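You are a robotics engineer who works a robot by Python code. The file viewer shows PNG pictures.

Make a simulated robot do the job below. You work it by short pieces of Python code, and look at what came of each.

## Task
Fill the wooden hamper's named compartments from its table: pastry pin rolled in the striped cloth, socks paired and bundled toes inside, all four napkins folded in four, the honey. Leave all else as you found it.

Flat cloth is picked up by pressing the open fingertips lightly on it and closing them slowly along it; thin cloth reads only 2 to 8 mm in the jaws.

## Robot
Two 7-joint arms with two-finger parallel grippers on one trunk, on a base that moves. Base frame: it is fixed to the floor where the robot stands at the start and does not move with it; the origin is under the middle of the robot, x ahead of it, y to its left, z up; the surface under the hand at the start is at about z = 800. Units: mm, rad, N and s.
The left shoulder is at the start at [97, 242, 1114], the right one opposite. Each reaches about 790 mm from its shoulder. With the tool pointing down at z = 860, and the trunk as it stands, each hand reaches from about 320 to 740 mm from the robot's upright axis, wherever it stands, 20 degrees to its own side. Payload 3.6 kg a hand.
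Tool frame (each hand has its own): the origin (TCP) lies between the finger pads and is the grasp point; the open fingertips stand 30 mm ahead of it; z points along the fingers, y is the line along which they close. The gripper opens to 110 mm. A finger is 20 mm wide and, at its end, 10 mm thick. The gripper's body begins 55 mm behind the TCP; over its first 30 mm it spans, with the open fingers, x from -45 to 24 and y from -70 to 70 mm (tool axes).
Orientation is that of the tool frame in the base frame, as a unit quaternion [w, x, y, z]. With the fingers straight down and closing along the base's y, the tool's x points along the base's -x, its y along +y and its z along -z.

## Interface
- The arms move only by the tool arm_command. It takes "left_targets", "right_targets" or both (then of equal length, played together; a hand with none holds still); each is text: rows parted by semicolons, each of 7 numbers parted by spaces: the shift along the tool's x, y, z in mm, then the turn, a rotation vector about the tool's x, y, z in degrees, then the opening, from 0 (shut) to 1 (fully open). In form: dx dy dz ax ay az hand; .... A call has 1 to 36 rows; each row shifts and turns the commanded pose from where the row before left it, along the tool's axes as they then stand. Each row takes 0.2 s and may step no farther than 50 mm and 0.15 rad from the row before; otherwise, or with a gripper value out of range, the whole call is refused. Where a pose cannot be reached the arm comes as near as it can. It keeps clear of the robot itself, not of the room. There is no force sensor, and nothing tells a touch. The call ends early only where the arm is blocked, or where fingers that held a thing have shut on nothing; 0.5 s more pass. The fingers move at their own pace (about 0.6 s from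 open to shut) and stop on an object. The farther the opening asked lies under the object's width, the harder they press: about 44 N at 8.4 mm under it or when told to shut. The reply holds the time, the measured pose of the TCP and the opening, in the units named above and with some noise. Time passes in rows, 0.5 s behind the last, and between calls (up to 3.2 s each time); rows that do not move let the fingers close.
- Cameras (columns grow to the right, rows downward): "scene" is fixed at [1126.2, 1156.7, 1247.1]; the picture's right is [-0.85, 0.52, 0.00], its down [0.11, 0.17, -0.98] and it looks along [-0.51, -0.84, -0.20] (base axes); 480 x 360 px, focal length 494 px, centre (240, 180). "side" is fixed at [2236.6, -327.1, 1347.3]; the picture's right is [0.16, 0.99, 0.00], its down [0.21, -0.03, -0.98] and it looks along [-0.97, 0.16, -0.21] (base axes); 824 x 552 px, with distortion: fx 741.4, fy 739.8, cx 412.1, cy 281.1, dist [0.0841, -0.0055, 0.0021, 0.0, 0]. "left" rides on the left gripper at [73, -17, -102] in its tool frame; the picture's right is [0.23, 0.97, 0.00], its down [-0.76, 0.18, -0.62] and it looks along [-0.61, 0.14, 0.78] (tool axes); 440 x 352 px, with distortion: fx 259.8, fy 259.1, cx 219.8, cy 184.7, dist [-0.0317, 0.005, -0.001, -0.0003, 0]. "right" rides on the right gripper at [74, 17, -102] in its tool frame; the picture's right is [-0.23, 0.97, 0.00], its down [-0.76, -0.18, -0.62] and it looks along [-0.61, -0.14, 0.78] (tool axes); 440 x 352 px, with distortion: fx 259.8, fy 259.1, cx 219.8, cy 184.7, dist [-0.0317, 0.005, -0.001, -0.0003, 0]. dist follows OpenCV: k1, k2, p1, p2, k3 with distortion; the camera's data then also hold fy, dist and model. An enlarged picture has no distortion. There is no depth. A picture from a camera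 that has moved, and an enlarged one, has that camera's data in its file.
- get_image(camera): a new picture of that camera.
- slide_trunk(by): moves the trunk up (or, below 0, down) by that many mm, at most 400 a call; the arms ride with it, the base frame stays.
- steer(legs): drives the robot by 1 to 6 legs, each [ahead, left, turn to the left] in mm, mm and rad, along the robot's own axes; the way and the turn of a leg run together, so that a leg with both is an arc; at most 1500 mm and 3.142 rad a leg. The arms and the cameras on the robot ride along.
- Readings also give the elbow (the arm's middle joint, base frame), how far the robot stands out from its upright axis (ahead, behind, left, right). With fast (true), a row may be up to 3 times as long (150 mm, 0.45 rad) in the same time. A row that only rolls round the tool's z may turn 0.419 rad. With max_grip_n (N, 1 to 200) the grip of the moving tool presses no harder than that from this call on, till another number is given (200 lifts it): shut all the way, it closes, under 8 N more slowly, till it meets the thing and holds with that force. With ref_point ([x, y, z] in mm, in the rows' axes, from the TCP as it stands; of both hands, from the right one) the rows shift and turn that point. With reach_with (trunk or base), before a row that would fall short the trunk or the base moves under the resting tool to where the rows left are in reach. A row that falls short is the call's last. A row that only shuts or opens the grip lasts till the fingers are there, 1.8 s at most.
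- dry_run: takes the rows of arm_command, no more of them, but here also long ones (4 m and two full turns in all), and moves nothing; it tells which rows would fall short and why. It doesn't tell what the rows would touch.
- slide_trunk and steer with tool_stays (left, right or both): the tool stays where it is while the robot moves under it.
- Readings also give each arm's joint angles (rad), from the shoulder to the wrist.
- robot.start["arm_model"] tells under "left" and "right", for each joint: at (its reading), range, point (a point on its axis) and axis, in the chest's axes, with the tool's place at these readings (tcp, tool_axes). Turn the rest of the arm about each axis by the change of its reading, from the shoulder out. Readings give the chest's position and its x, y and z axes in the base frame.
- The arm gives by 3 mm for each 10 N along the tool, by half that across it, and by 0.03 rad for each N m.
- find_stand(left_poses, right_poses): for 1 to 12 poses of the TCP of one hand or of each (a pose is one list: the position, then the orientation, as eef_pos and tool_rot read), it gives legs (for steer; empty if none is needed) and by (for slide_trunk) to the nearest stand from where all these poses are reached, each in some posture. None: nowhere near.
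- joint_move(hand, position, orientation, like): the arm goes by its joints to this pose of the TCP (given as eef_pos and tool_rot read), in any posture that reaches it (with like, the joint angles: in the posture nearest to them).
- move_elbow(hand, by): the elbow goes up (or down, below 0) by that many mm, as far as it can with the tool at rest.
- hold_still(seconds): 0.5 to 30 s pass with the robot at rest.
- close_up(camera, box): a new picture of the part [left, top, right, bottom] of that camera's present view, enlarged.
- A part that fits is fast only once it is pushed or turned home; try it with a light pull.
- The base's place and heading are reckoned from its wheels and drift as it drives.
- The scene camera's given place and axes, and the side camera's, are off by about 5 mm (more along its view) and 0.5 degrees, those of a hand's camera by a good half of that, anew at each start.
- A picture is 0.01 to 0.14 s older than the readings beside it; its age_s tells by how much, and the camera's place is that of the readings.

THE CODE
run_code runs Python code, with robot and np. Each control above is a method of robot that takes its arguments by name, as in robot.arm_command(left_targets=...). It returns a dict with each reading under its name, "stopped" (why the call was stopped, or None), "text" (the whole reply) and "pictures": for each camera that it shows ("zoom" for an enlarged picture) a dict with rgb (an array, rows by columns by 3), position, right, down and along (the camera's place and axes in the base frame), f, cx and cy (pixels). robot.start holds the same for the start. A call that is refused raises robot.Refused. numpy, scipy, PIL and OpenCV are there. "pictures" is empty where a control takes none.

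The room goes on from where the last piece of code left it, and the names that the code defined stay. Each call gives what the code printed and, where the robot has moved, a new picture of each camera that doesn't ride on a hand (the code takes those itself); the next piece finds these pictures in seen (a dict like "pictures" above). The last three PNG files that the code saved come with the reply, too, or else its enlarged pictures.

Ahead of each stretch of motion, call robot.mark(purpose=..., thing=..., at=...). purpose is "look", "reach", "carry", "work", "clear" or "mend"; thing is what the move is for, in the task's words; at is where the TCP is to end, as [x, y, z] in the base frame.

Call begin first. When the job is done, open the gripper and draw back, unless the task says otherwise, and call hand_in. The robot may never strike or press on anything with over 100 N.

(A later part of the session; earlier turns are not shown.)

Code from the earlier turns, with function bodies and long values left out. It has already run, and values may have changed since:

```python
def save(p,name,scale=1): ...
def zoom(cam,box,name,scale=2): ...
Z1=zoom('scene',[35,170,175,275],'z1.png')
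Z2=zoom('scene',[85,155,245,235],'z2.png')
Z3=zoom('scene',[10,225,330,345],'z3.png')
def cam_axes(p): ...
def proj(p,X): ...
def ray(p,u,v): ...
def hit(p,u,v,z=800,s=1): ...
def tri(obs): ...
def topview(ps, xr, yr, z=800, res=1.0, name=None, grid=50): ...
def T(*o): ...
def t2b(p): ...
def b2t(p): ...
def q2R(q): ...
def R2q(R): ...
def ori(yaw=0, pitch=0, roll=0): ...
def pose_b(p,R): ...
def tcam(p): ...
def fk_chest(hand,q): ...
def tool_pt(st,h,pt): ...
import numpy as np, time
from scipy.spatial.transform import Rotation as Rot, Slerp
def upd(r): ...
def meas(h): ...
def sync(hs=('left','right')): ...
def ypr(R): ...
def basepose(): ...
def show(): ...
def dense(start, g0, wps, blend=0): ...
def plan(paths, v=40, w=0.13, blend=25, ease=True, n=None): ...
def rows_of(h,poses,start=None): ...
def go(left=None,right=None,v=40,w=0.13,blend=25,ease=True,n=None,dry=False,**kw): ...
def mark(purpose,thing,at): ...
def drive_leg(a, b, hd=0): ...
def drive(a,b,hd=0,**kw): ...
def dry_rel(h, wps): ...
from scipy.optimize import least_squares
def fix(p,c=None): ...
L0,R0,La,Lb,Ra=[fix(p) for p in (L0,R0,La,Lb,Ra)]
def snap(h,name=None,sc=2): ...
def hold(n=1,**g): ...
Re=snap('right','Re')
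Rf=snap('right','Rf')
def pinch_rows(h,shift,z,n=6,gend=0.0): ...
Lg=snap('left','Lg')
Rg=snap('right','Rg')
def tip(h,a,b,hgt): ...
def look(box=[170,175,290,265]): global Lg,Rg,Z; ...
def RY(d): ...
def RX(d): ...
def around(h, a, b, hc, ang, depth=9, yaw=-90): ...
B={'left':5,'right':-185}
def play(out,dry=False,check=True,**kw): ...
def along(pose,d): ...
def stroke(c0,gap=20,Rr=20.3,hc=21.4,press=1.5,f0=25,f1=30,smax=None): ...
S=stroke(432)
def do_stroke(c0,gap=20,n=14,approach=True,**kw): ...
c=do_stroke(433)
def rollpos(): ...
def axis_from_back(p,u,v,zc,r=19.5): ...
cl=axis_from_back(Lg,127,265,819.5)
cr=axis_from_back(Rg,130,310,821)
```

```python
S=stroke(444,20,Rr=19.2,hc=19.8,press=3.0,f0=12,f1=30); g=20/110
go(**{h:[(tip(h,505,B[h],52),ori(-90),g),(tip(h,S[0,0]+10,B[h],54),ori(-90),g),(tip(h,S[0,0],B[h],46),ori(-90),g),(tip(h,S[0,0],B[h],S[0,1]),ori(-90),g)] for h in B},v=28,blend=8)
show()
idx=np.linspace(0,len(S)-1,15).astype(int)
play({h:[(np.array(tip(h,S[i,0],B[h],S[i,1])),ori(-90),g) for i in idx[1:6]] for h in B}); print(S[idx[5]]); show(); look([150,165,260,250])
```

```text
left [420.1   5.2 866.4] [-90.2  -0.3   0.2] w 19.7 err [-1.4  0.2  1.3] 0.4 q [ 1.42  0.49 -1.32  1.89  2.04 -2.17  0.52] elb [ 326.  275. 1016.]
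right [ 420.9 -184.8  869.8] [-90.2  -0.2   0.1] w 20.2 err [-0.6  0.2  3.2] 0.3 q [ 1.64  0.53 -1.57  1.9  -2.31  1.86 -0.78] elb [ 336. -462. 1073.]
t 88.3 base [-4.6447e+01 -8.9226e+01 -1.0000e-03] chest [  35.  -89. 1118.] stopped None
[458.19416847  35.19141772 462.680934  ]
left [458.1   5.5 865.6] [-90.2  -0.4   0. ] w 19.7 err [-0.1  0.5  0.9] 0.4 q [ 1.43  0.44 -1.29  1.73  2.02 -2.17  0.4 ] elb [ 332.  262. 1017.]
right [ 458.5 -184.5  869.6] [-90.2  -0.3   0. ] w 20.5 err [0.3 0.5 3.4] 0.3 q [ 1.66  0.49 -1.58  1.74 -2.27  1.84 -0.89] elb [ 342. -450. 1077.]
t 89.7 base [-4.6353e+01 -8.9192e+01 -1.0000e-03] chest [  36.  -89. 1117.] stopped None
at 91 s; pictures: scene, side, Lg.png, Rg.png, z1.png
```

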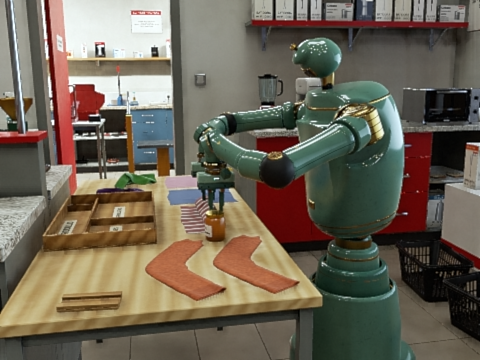

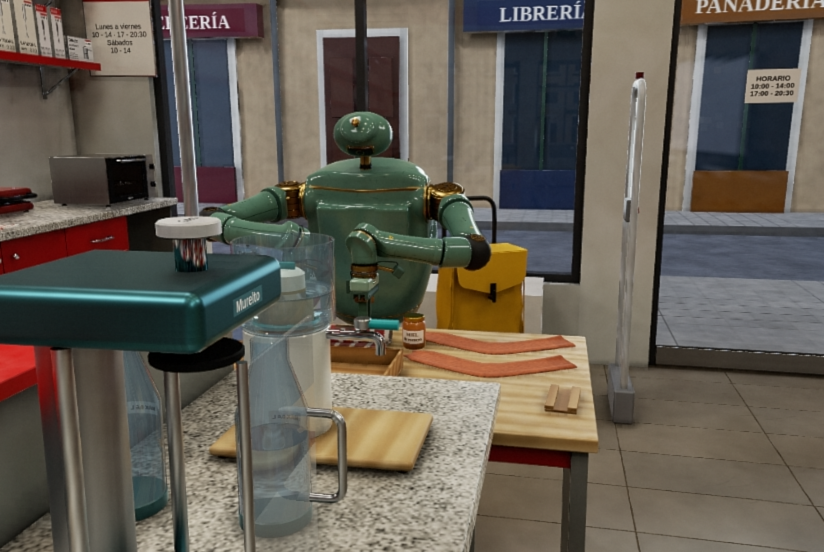

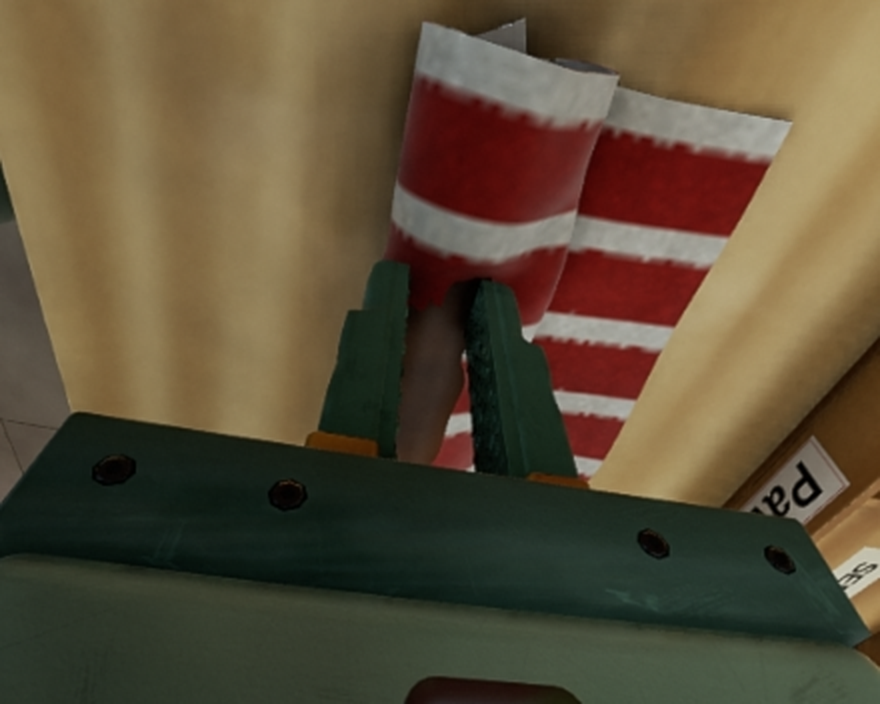

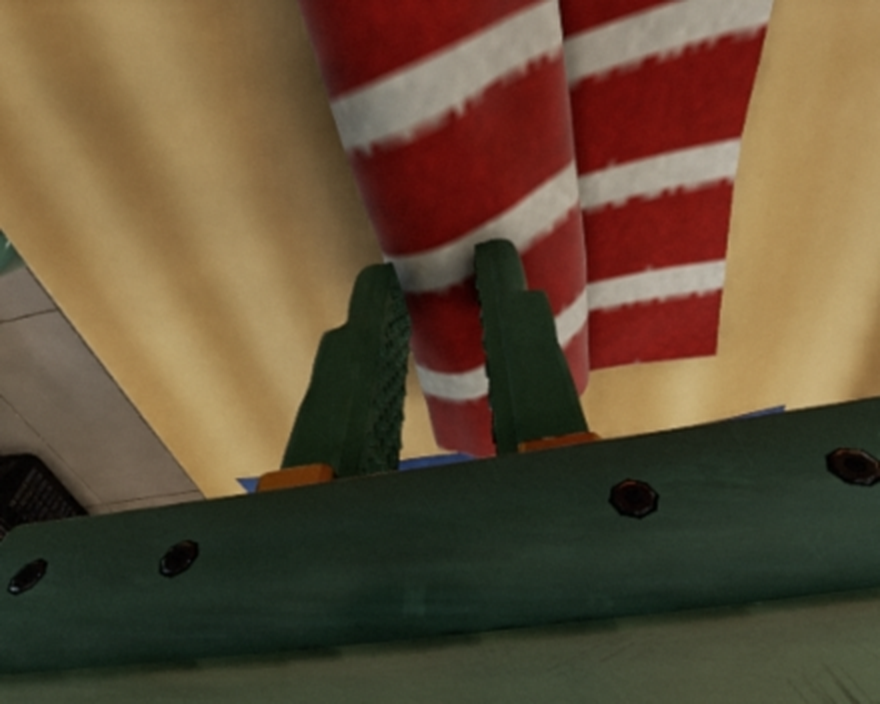

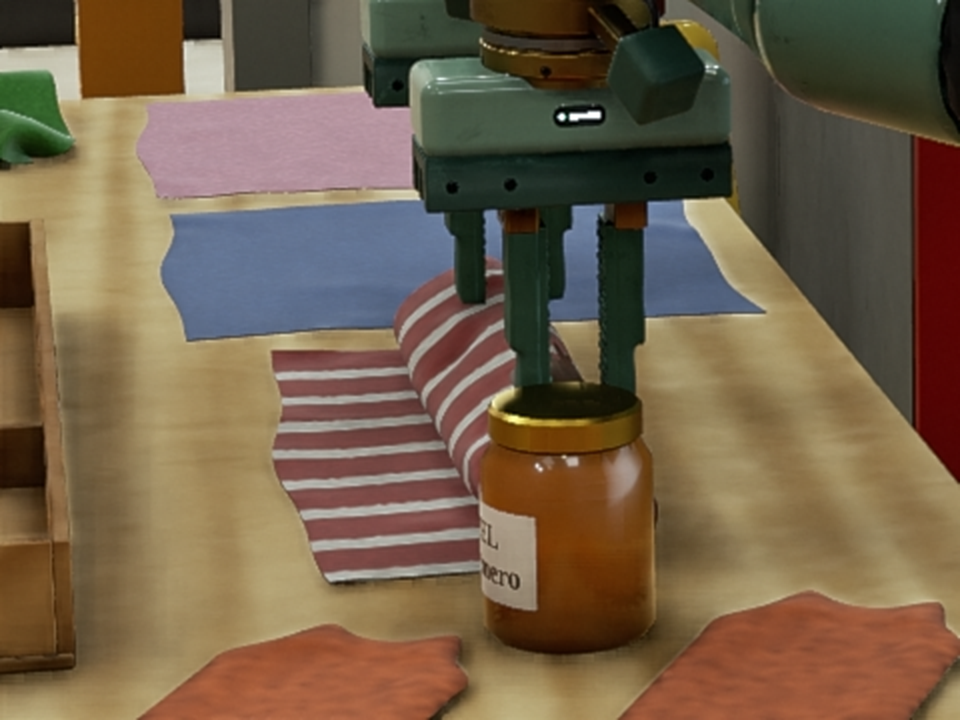

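```python
ZO={'left':-1.0,'right':0.5}
play({h:[(np.array(tip(h,S[i,0],B[h],S[i,1]+ZO[h])),ori(-90),g) for i in idx[6:]] for h in B}); print(S[-1]); show(); look([150,165,260,250])
```

```text
[525.84852202  33.42768775 497.74852202]
left [525.1   5.6 867.5] [-90.2  -0.3  -0.1] w 19.7 err [-0.8  0.6  5.6] 0.4 q [ 1.43  0.32 -1.2   1.39  1.95 -2.18  0.17] elb [ 343.  225. 1018.]
right [ 525.  -184.9  871.6] [-90.2  -0.1  -0.3] w 19.4 err [-0.8  0.1  6.7] 0.4 q [ 1.7   0.37 -1.6   1.4  -2.21  1.81 -1.11] elb [ 354. -416. 1085.]
t 93.1 base [-4.6319e+01 -8.9285e+01 -1.0000e-03] chest [  34.  -89. 1118.] stopped None
at 94 s; pictures: scene, side, Lg.png, Rg.png, z1.png
```

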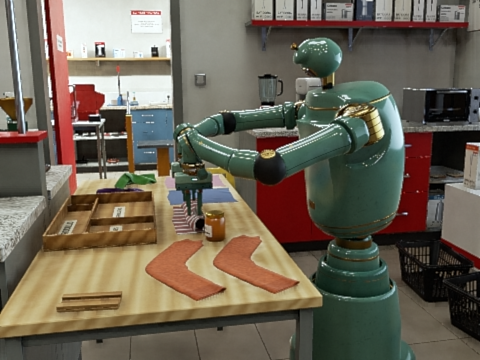

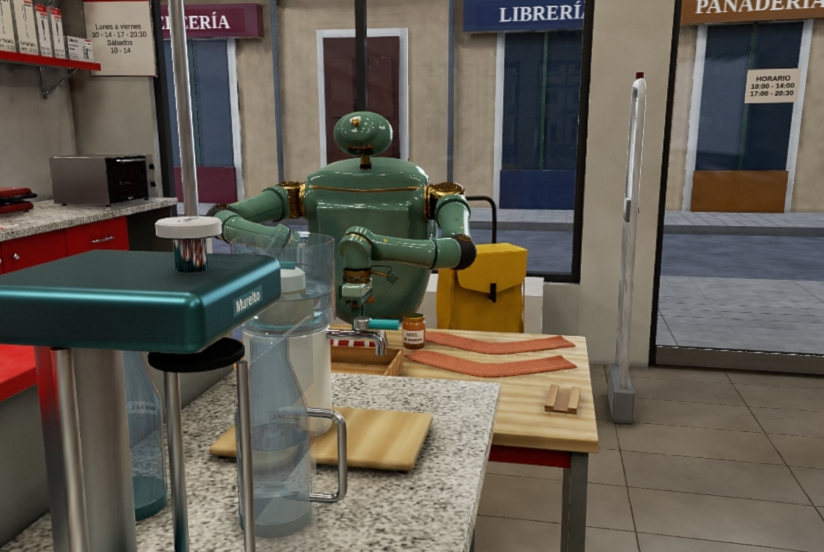

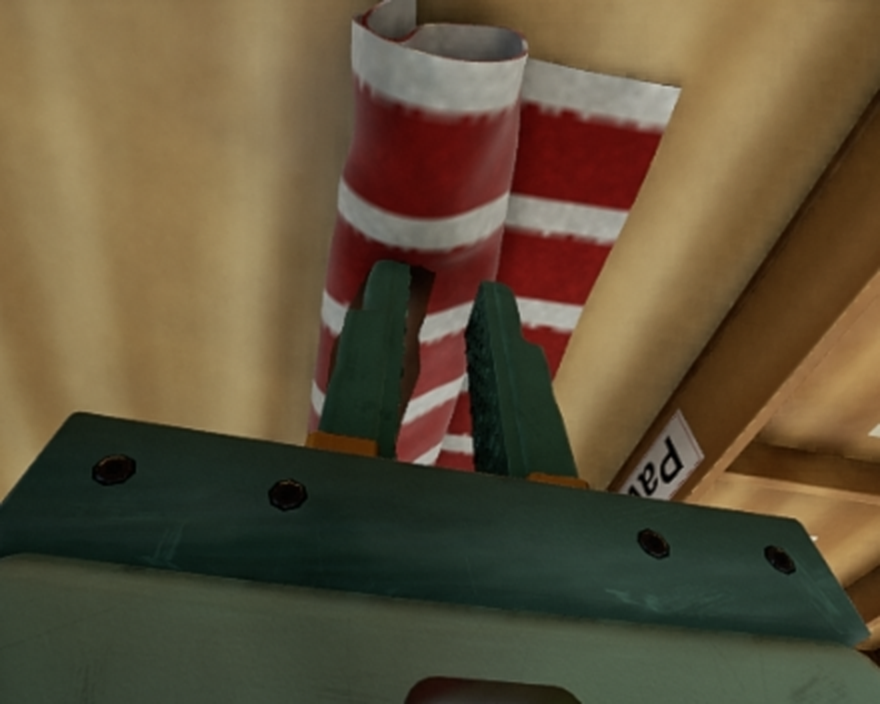

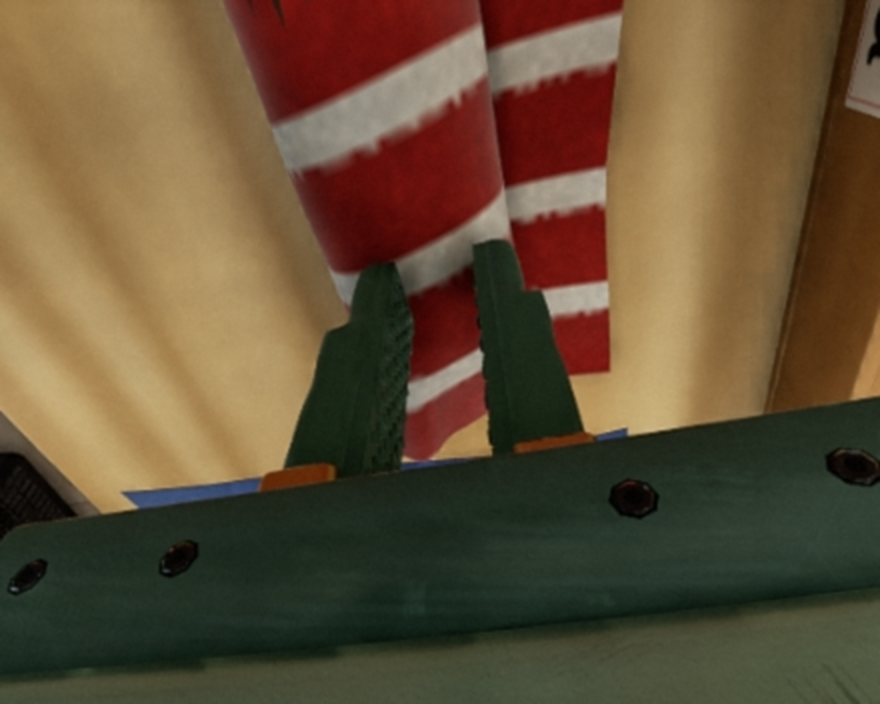

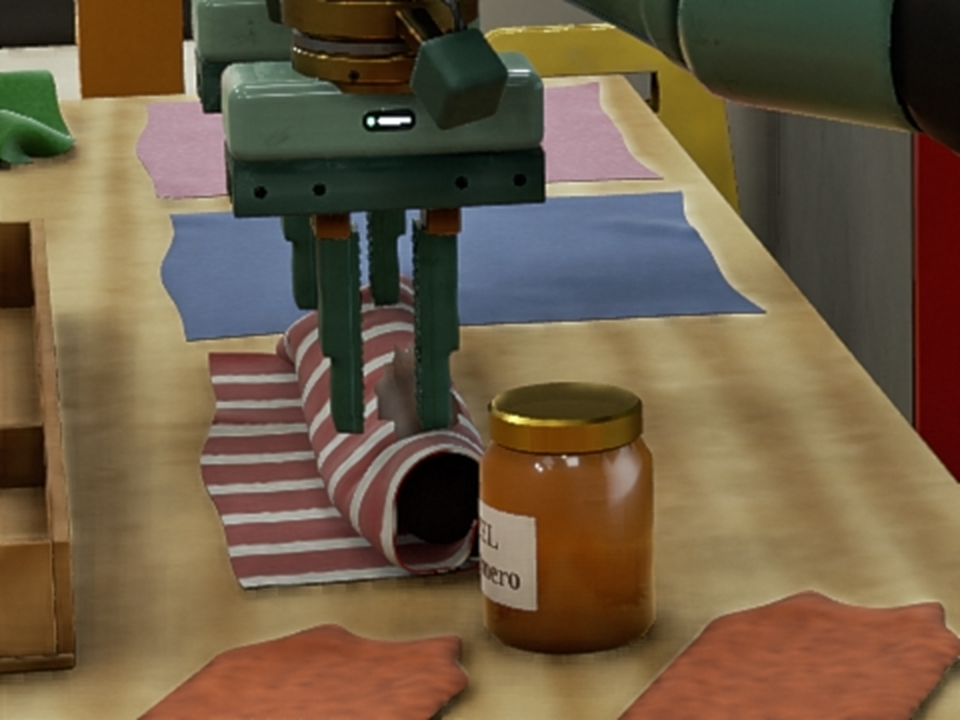

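```python
go(**{h:[(tip(h,523,B[h],50),ori(-90),0.15),(tip(h,494,B[h],52),ori(-90),0.0)] for h in B},v=18,blend=8)
show(); look([150,165,260,250])
```

```text
left [493.3   5.4 881.7] [-90.1  -0.2   0.3] w 0.0 err [-0.7  0.4  0.2] 0.4 q [ 1.46  0.39 -1.25  1.58  2.03 -2.19  0.31] elb [ 340.  247. 1027.]
right [ 494.2 -184.9  883. ] [-90.2  -0.1  -0.1] w 0.0 err [ 0.2  0.1 -0. ] 0.2 q [ 1.69  0.44 -1.56  1.58 -2.25  1.86 -1.01] elb [ 349. -435. 1086.]
t 98.9 base [-4.6447e+01 -8.9226e+01 -1.0000e-03] chest [  36.  -89. 1119.] stopped None
at 99 s; pictures: scene, side, Lg.png, Rg.png, z1.png
```

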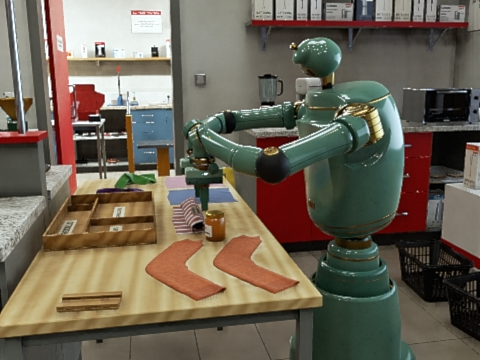

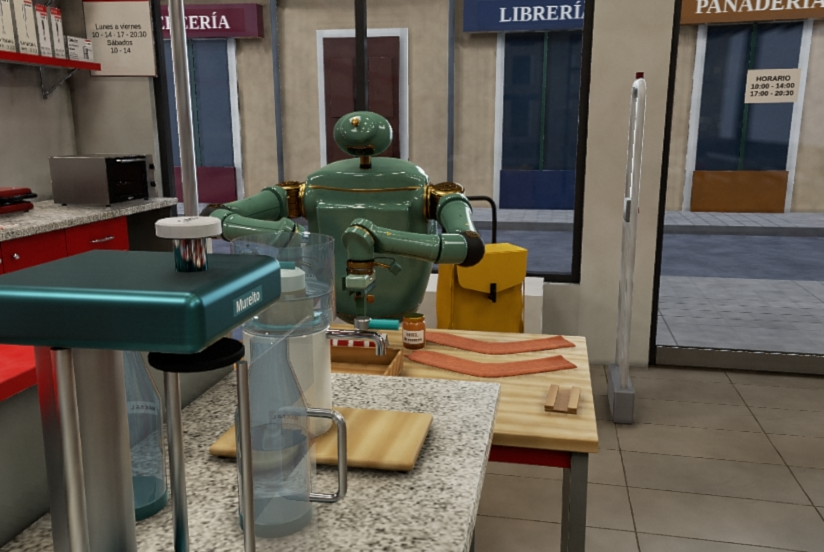

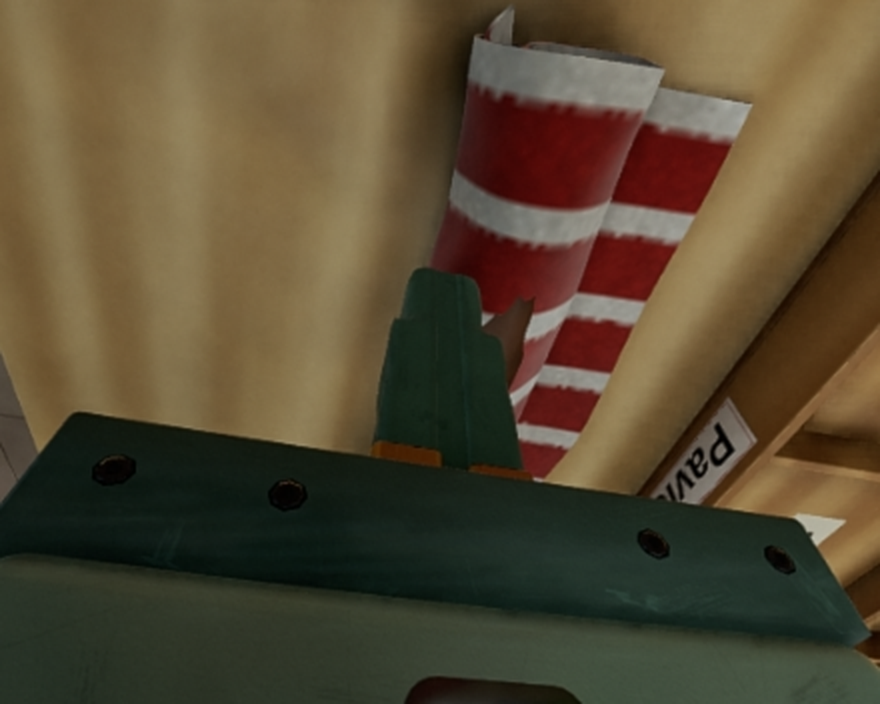

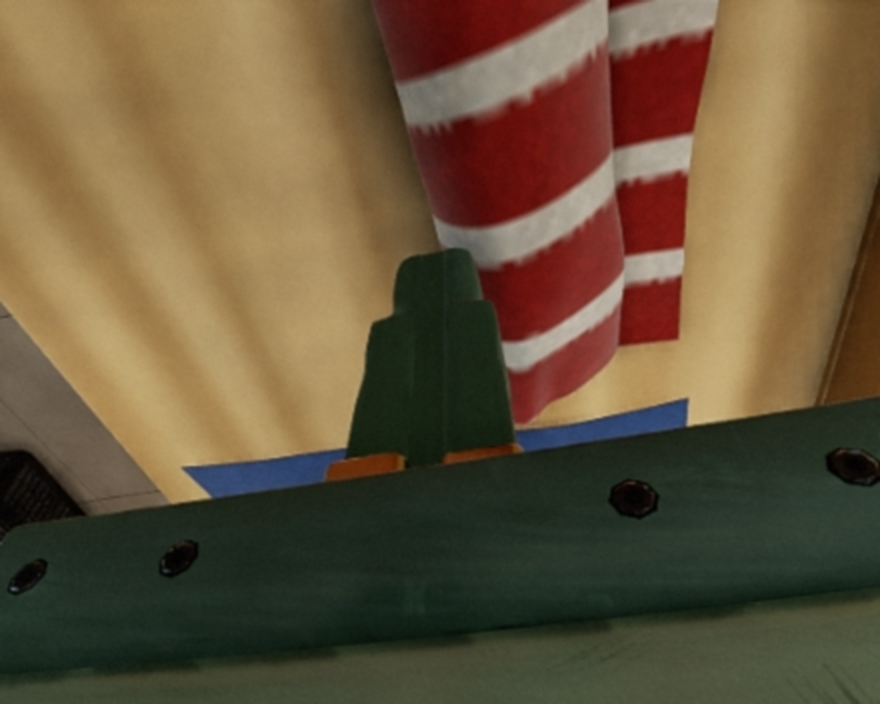

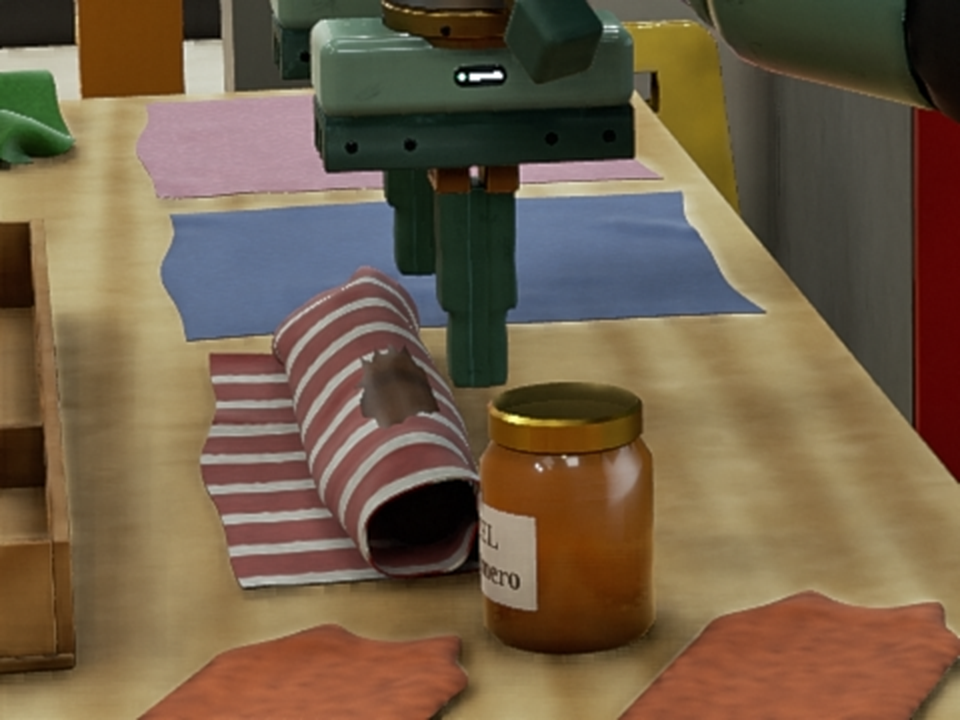

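```python
print('L',[hit(Lg,u,v,820,2).round(1) for u,v in ((432,260),(600,230),(753,103))],hit(Lg,505,335,837,2).round(1),hit(Lg,753,103,801,2).round(1),hit(Lg,550,478,801,2).round(1))
print('R',[hit(Rg,u,v,821,2).round(1) for u,v in ((437,235),(622,235))],hit(Rg,679,340,802,2).round(1))
c0=513
S=stroke(c0,0,Rr=19.2,hc=19.8,press=2.6,f0=25,f1=32); print(S[0],S[-1])
go(**{h:[(tip(h,S[0,0]-0.5,B[h],S[0,1]+3),ori(-90),0)] for h in B},v=12)
idx=np.linspace(0,len(S)-1,11).astype(int)
play({h:[(np.array(tip(h,S[i,0],B[h],S[i,1]+ZO[h])),ori(-90),0) for i in idx] for h in B}); show(); look([150,165,260,250])
```

```text
L [array([491.6,   1.6, 820. ]), array([544. ,  24.9, 820. ]), array([571.9,  71.7, 820. ])] [520.4 -12.2 837. ] [583.2  70.6 801. ] [ 583.9 -120.   801. ]
R [array([ 491.1, -185.9,  821. ]), array([ 549.1, -199.1,  821. ])] [ 576.6 -261.7  802. ]
[496.38572937  34.60110951 513.        ] [568.9074877   33.48252345 550.23303783]
left [567.2   5.4 867.4] [-90.2  -0.2   0.1] w 0.0 err [-1.7  0.4  5.4] 0.3 q [ 1.46  0.22 -1.15  1.13  1.87 -2.15 -0.02] elb [ 351.  194. 1024.]
right [ 568.1 -184.5  871.9] [-90.2  -0.5   0.1] w 0.0 err [-0.8  0.5  6.9] 0.5 q [ 1.7   0.28 -1.59  1.14 -2.19  1.8  -1.26] elb [ 362. -387. 1085.]
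t 102.2 base [-4.6447e+01 -8.9226e+01 -1.0000e-03] chest [  34.  -88. 1119.] stopped None
at 103 s; pictures: scene, side, Lg.png, Rg.png, z1.png
```

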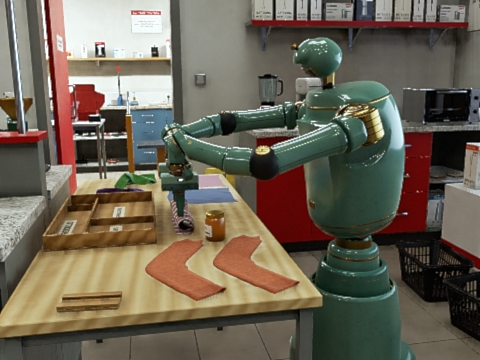

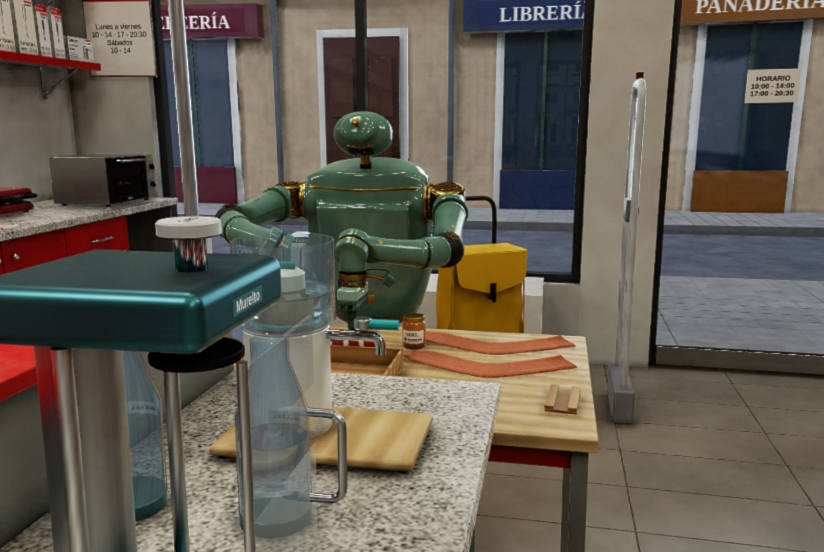

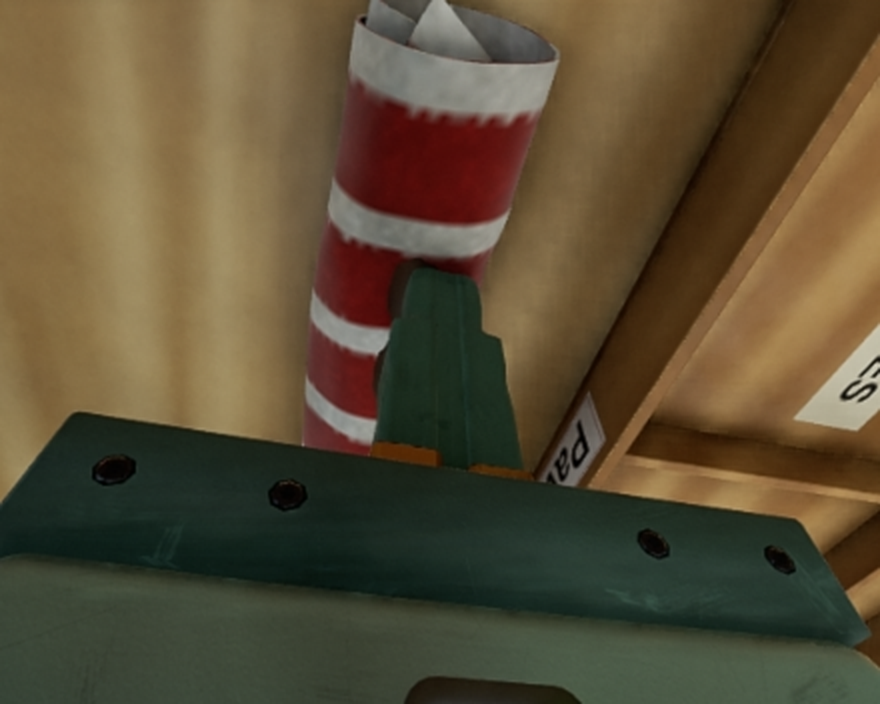

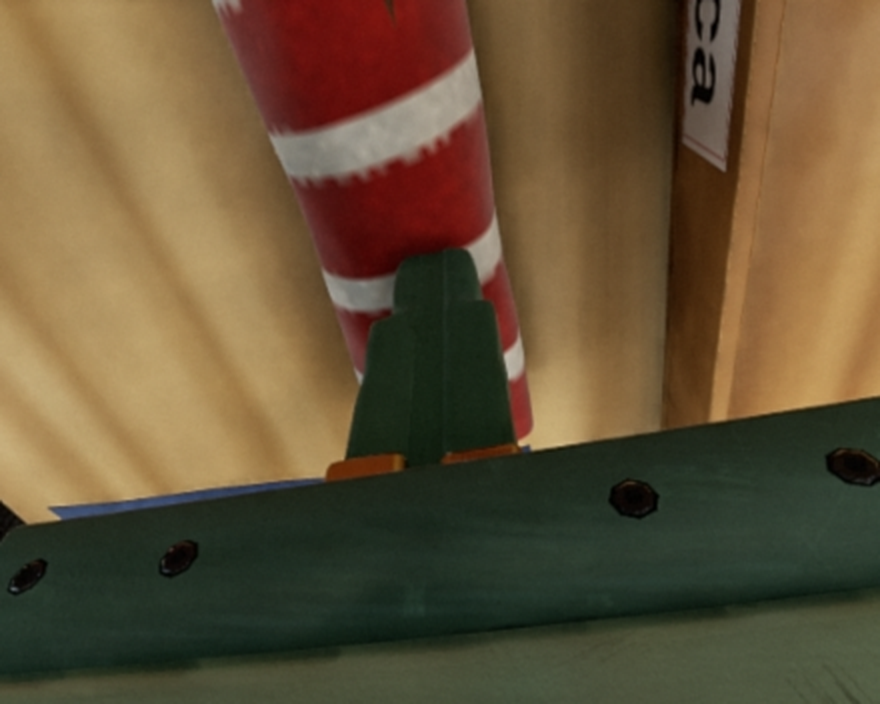

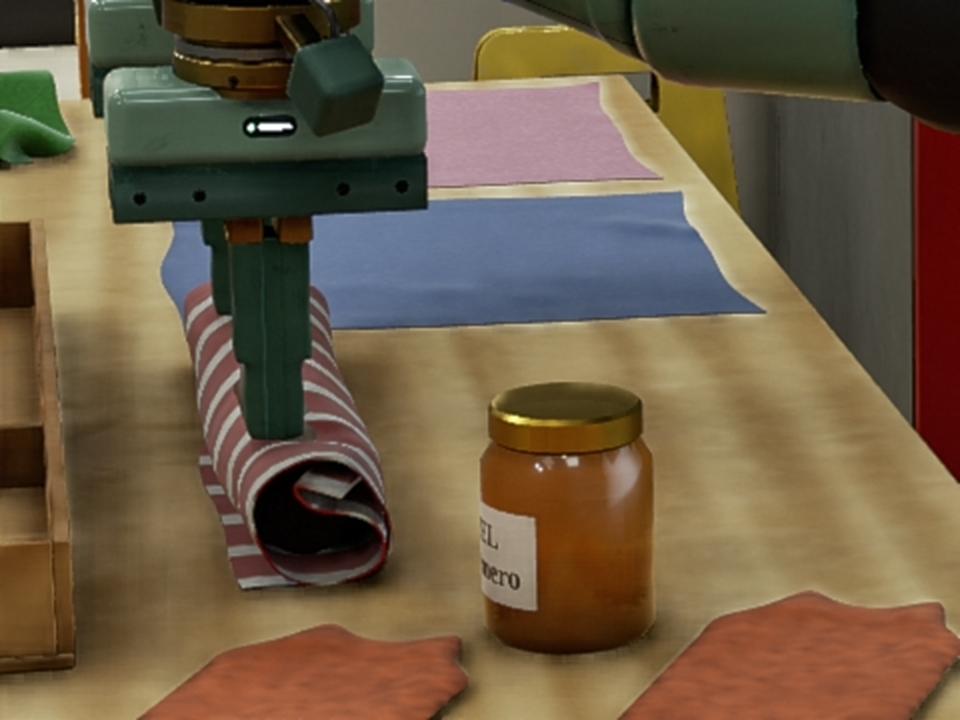

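```python
c0=560
S=stroke(c0,0,Rr=19.2,hc=19.8,press=2.6,f0=22,f1=15); print(S[0],S[-1])
go(**{h:[(tip(h,566,B[h],50),ori(-90),0),(tip(h,S[0,0],B[h],50),ori(-90),0),(tip(h,S[0,0]-0.5,B[h],S[0,1]+3),ori(-90),0)] for h in B},v=15,blend=6)
idx=np.linspace(0,len(S)-1,9).astype(int)
play({h:[(np.array(tip(h,S[i,0],B[h],S[i,1]+ZO[h])),ori(-90),0) for i in idx] for h in B}); show(); look([140,165,250,250])
```

```text
[544.30755341  35.00193001 560.        ] [603.78574075  35.74577586 590.31641508]
left [603.3   5.1 866.2] [-90.2  -0.2  -0. ] w 0.0 err [-0.5  0.1  2. ] 0.2 q [ 1.5   0.1  -1.12  0.84  1.77 -2.07 -0.22] elb [ 359.  158. 1039.]
right [ 603.5 -184.9  871.3] [-90.3  -0.1  -0.1] w 0.0 err [-0.3  0.1  4.1] 0.3 q [ 1.71  0.15 -1.61  0.86 -2.14  1.78 -1.42] elb [ 366. -349. 1089.]
t 107.0 base [-4.6353e+01 -8.9192e+01 -1.0000e-03] chest [  35.  -89. 1118.] stopped None
at 107 s; pictures: scene, side, Lg.png, Rg.png, z1.png
```

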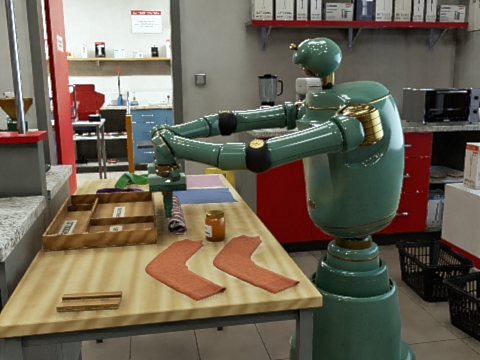

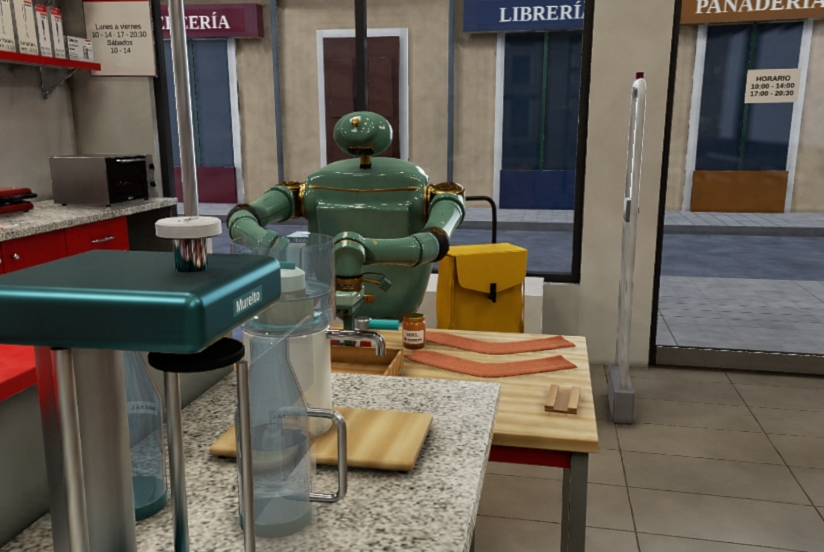

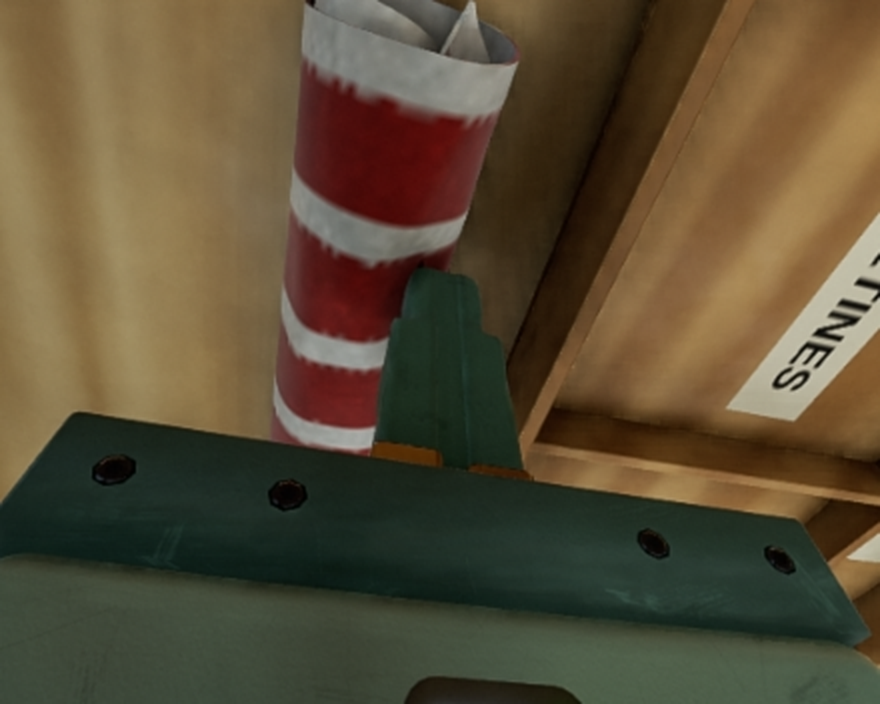

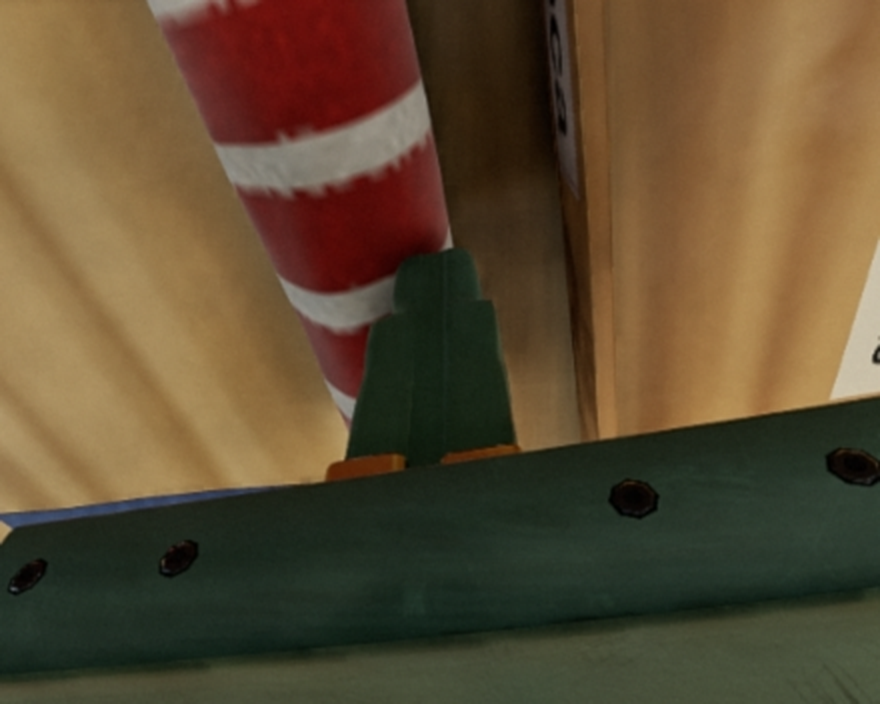

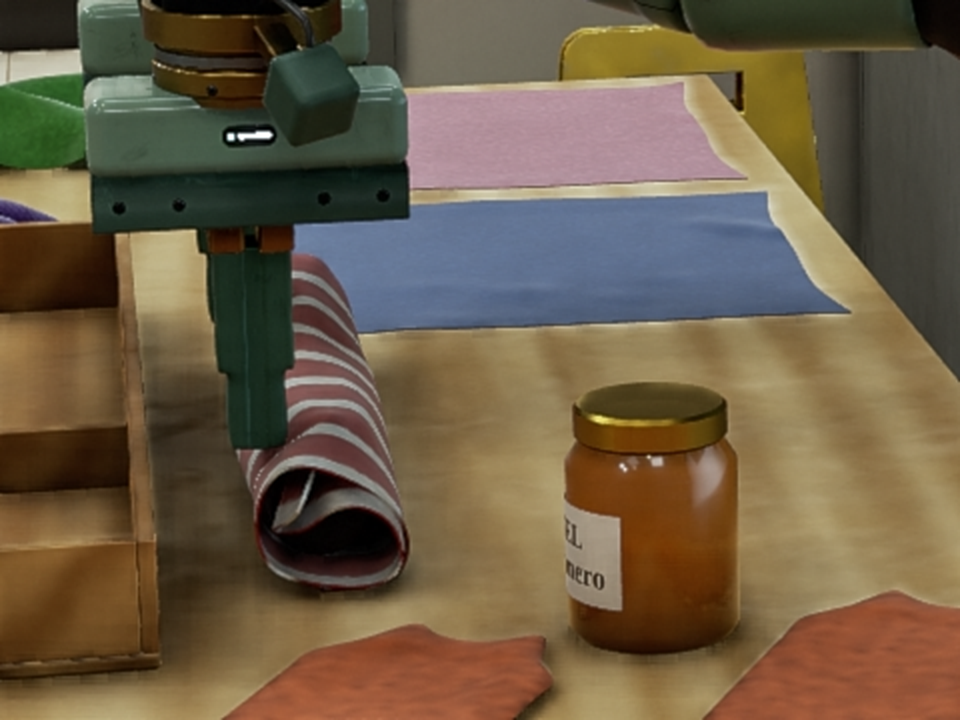

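```python
SC=np.zeros(6)
def sfix(p,c=None):
    c=SC if c is None else c
    q=dict(p); raw=p.get('raw') or {k:p[k] for k in('position','right','down','along')}; q['raw']=raw
    q['position']=raw['position']+c[:3]; dR=Rot.from_rotvec(np.radians(c[3:]))
    for k in('right','down','along'): q[k]=dR.apply(raw[k])
    return q
tZ1,tZ2,tZ3=tcam(Z1),tcam(Z2),tcam(Z3)
obs=[(tZ3,936,527,hit(L0,822,285,799,2)),(tZ3,868,486,hit(L0,733,273,803,2)),(tZ3,649,506,hit(La,638,69,803,2)),(tZ3,562,540,hit(La,648,213,801,2)),(tZ3,793,519,hit(L0,690,367,801,2)),
 (tZ2,522,597,hit(R0,603,309,802,2)),(tZ2,498,433,hit(R0,80,248,802,2)),(tZ2,513,420,hit(Re,512,373,802,2)),(tZ2,920,401,hit(Rf,362,158,802,2)),(tZ1,837,505,hit(R0,678,373,801,2))]
def res(c):
    r=[]
    for p,u,v,X in obs: r+=list((proj(sfix(p,c),X)-[u/2,v/2])/p['f']*1300/1.5)
    return np.r_[r,c[:3]/6,c[3:]/0.5]
s=least_squares(res,np.zeros(6)); SC=s.x; print(SC.round(2),s.fun.round(1))
sZ1=sfix(tZ1)
for z in (842,845,848):
    print(z,[hit(sZ1,u,v,z,2).round(0)[:2] for u,v in ((833,403),(53,453),(233,171),(813,144))])
print('bottom',[hit(sZ1,u,v,800,2).round(0)[:2] for u,v in ((837,505),(63,560))])
print('top corner by R0',hit(R0,698,418,845,2).round(0),T((R0,698/2,418/2),(Ra,657/2,272/2)))
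for z in (832,836,840):
    print('div',z,[hit(sZ1,u,v,z,2).round(0)[:2] for u,v in ((429,192),(335,428),(222,241),(408,231),(382,334),(812,311))])
print('floor',[hit(sZ1,u,v,806,2).round(0)[:2] for u,v in ((438,233),(805,213),(226,288),(387,278),(385,384),(812,358))])
```

```text
[10.2  16.25 -2.03 -0.45 -0.3   0.16] [-0.8 -1.9  1.6  1.  -1.4  0.6 -2.5  0.9  2.4  0.9  0.2 -0.5 -1.4  1.
  0.5 -0.5  0.2 -0.4  1.2 -1.3  1.7  2.7 -0.3 -0.9 -0.6  0.3]
842 [array([645., 137.]), array([947., 140.]), array([ 947., -363.]), array([ 642., -362.])]
845 [array([645., 147.]), array([944., 150.]), array([ 945., -349.]), array([ 642., -348.])]
848 [array([645., 157.]), array([942., 160.]), array([ 943., -335.]), array([ 642., -334.])]
bottom [array([645., 142.]), array([945., 146.])]
top corner by R0 [645. 137. 845.] (array([644.8, 135.3, 846.7]), [array([-0.5,  0.6]), array([ 0.3, -0.9])])
div 832 [array([ 844., -333.]), array([846.,  96.]), array([ 937., -245.]), array([ 847., -246.]), array([841., -48.]), array([650., -46.])]
div 836 [array([ 843., -316.]), array([844., 109.]), array([ 935., -228.]), array([ 846., -229.]), array([839., -33.]), array([650., -31.])]
div 840 [array([ 841., -298.]), array([842., 123.]), array([ 932., -211.]), array([ 844., -213.]), array([838., -19.]), array([650., -16.])]
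floor [array([ 842., -347.]), array([ 648., -350.]), array([ 938., -252.]), array([ 860., -254.]), array([842., -57.]), array([651., -59.])]
at 107 s; pictures: none, as the robot has not moved
```

```python
print('L',[hit(Lg,u,v,820,2).round(1) for u,v in ((283,290),(452,262),(303,10),(518,60))])
print('R',[hit(Rg,u,v,821,2).round(1) for u,v in ((280,280),(450,240),(150,5),(408,3))])
mark('reach','rolled pastry pin',[584,-92,842])
g=64/110
pl=[(tip('left',600,8,55),ori(-90),0.1),(tip('left',545,60,125),ori(-60),0.3),(tip('left',420,150,170),ori(-5),0.4)]
pr=[(tip('right',600,-183,56),ori(-90),0.1),(tip('right',585,-150,75),RY(-5)*ori(-90),0.4),along(around('right',586,-92,21,-10,8),[0,0,-55])+(g,)]
go(left=pl,right=pr,v=35,blend=15); show(); look([140,165,250,250])
```

```text
L [array([554.3, -12.1, 820. ]), array([605.7,   9.9, 820. ]), array([555.4,  66.3, 820. ]), array([608.6,  67.6, 820. ])]
R [array([ 550. , -184.3,  821. ]), array([ 605.2, -183.3,  821. ]), array([ 549.9, -109.8,  821. ]), array([ 608.5, -123.6,  821. ])]
left [418.7 150.2 999.6] [-5.3  0.3  0.2] w 44.0 err [-1.3  0.2  0.1] 0.5 q [ 1.93  0.94 -1.49  2.01  2.45 -2.12  1.72] elb [ 259.  388. 1145.]
right [572.1 -91.4 897.4] [-90.2   0.1   9.7] w 62.9 err [-0.5  0.6 -0.4] 0.3 q [ 1.74  0.08 -1.58  1.11 -2.3   1.74 -1.06] elb [ 367. -324. 1097.]
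t 110.4 base [-4.6447e+01 -8.9226e+01 -1.0000e-03] chest [  36.  -89. 1118.] stopped None
at 110 s; pictures: scene, side, Lg.png, Rg.png, z1.png
```

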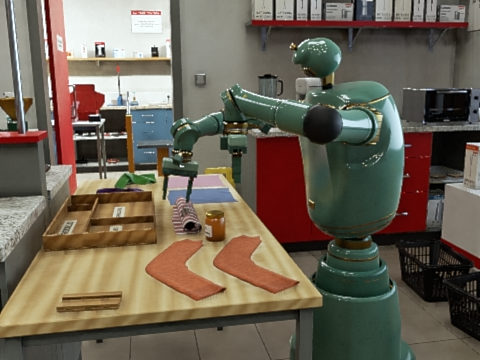

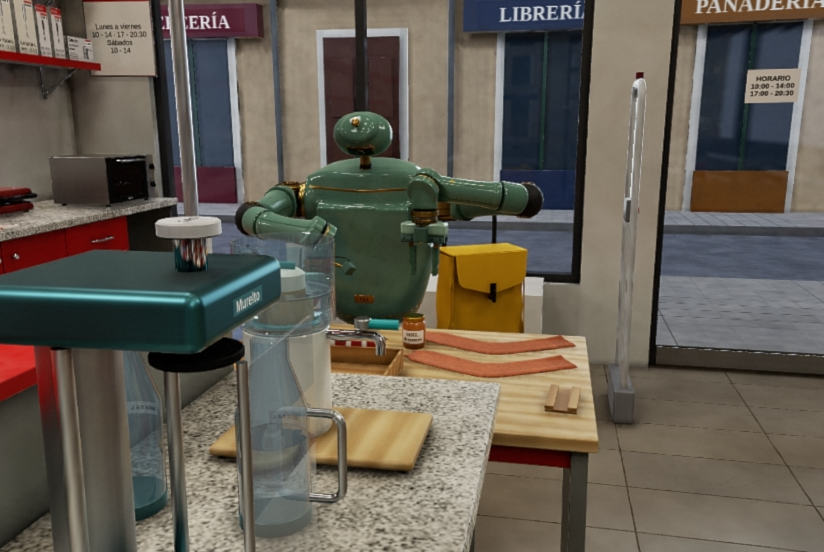

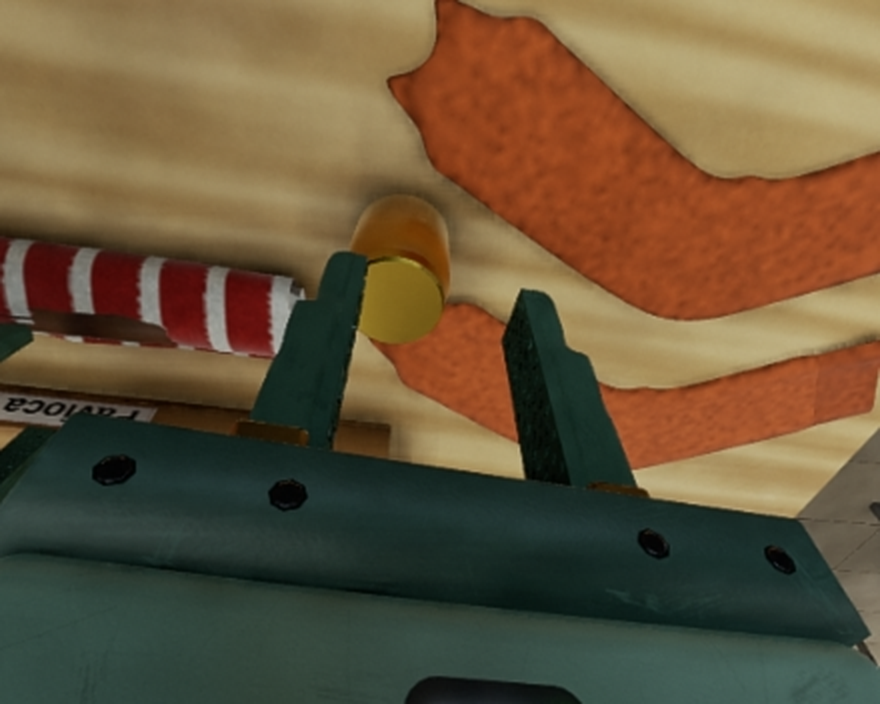

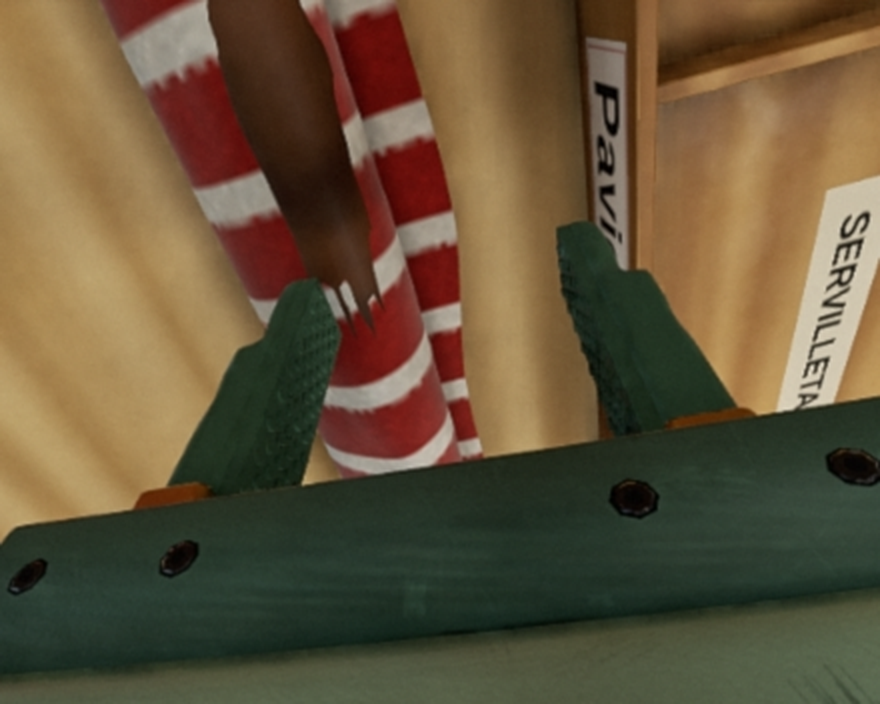

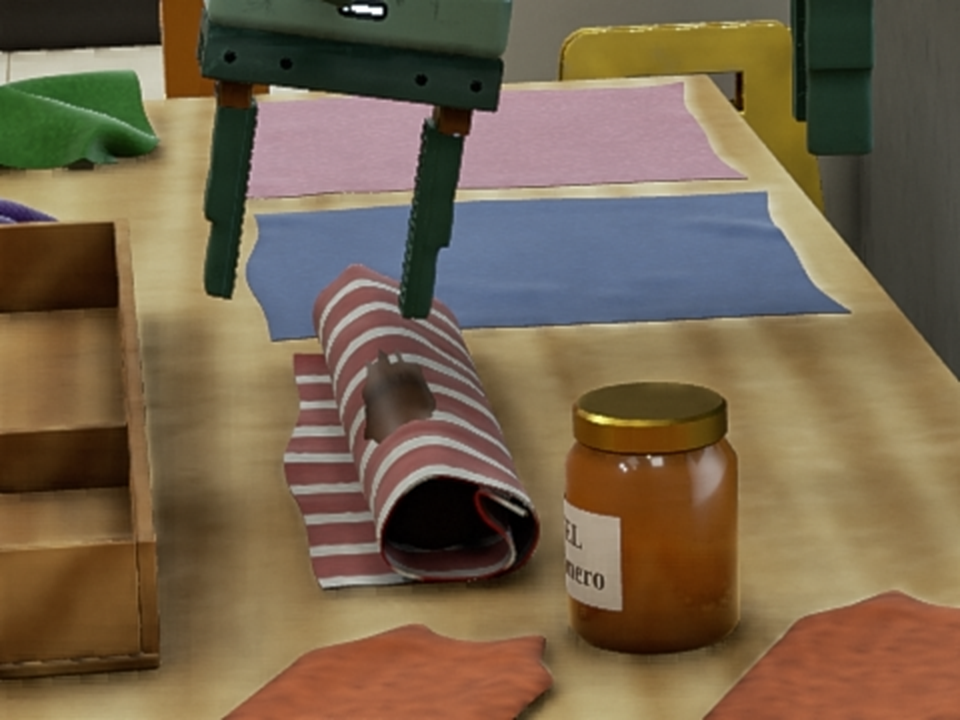

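```python
print('R',[hit(Rg,u,v,821,2).round(1) for u,v in ((205,210),(392,225),(103,2),(322,2),(340,475),(460,460))],hit(Rg,305,170,838,2).round(1))
print('far edge',[hit(Rg,u,v,802,2).round(1) for u,v in ((395,2),(457,230),(482,450))])
```

```text
R [array([510.6, -69.3, 821. ]), array([566.4, -91.4, 821. ]), array([512. , -12.8, 821. ]), array([565.7, -26.1, 821. ]), array([ 508.6, -201.5,  821. ]), array([ 565. , -214.2,  821. ])] [547.7 -62.2 838. ]
far edge [array([586.5, -31.4, 802. ]), array([ 589.7, -108. ,  802. ]), array([ 577.3, -232.3,  802. ])]
at 110 s; pictures: none, as the robot has not moved
```

```python
mark('mend','rolled pastry pin',[594,-92,868])
S=stroke(546,0,Rr=19.2,hc=19.8,press=2.0,f0=48,f1=3); print(S[0],S[-1]); h='right'
go(right=[(tip(h,S[0,0]+4,-92,58),ori(-90),0.0),(tip(h,S[0,0]-2,-92,50),ori(-90),0.0),(tip(h,S[0,0]-1.5,-92,S[0,1]+3),ori(-90),0)],v=14,blend=6)
idx=np.linspace(0,len(S)-1,11).astype(int)
play({h:[(np.array(tip(h,S[i,0],-92,S[i,1]+0.5)),ori(-90),0) for i in idx]}); show(); look([140,165,250,250])
```

```text
[523.23161935  30.64730764 546.        ] [590.64043864  36.97368707 581.13558828]
left [418.6 150.9 999.8] [-5.3  0.3  0.2] w 44.0 err [-1.4  0.9  0.3] 0.5 q [ 1.93  0.94 -1.49  2.01  2.45 -2.12  1.72] elb [ 259.  388. 1145.]
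right [590.2 -92.  871.4] [-89.8  -0.2  -0.3] w 0.0 err [-0.5  0.   2.9] 0.4 q [ 1.71 -0.11 -1.62  0.63 -2.14  1.79 -1.38] elb [ 360. -267. 1088.]
t 115.1 base [-4.6353e+01 -8.9192e+01 -1.0000e-03] chest [  35.  -88. 1118.] stopped None
at 115 s; pictures: scene, side, Lg.png, Rg.png, z1.png
```

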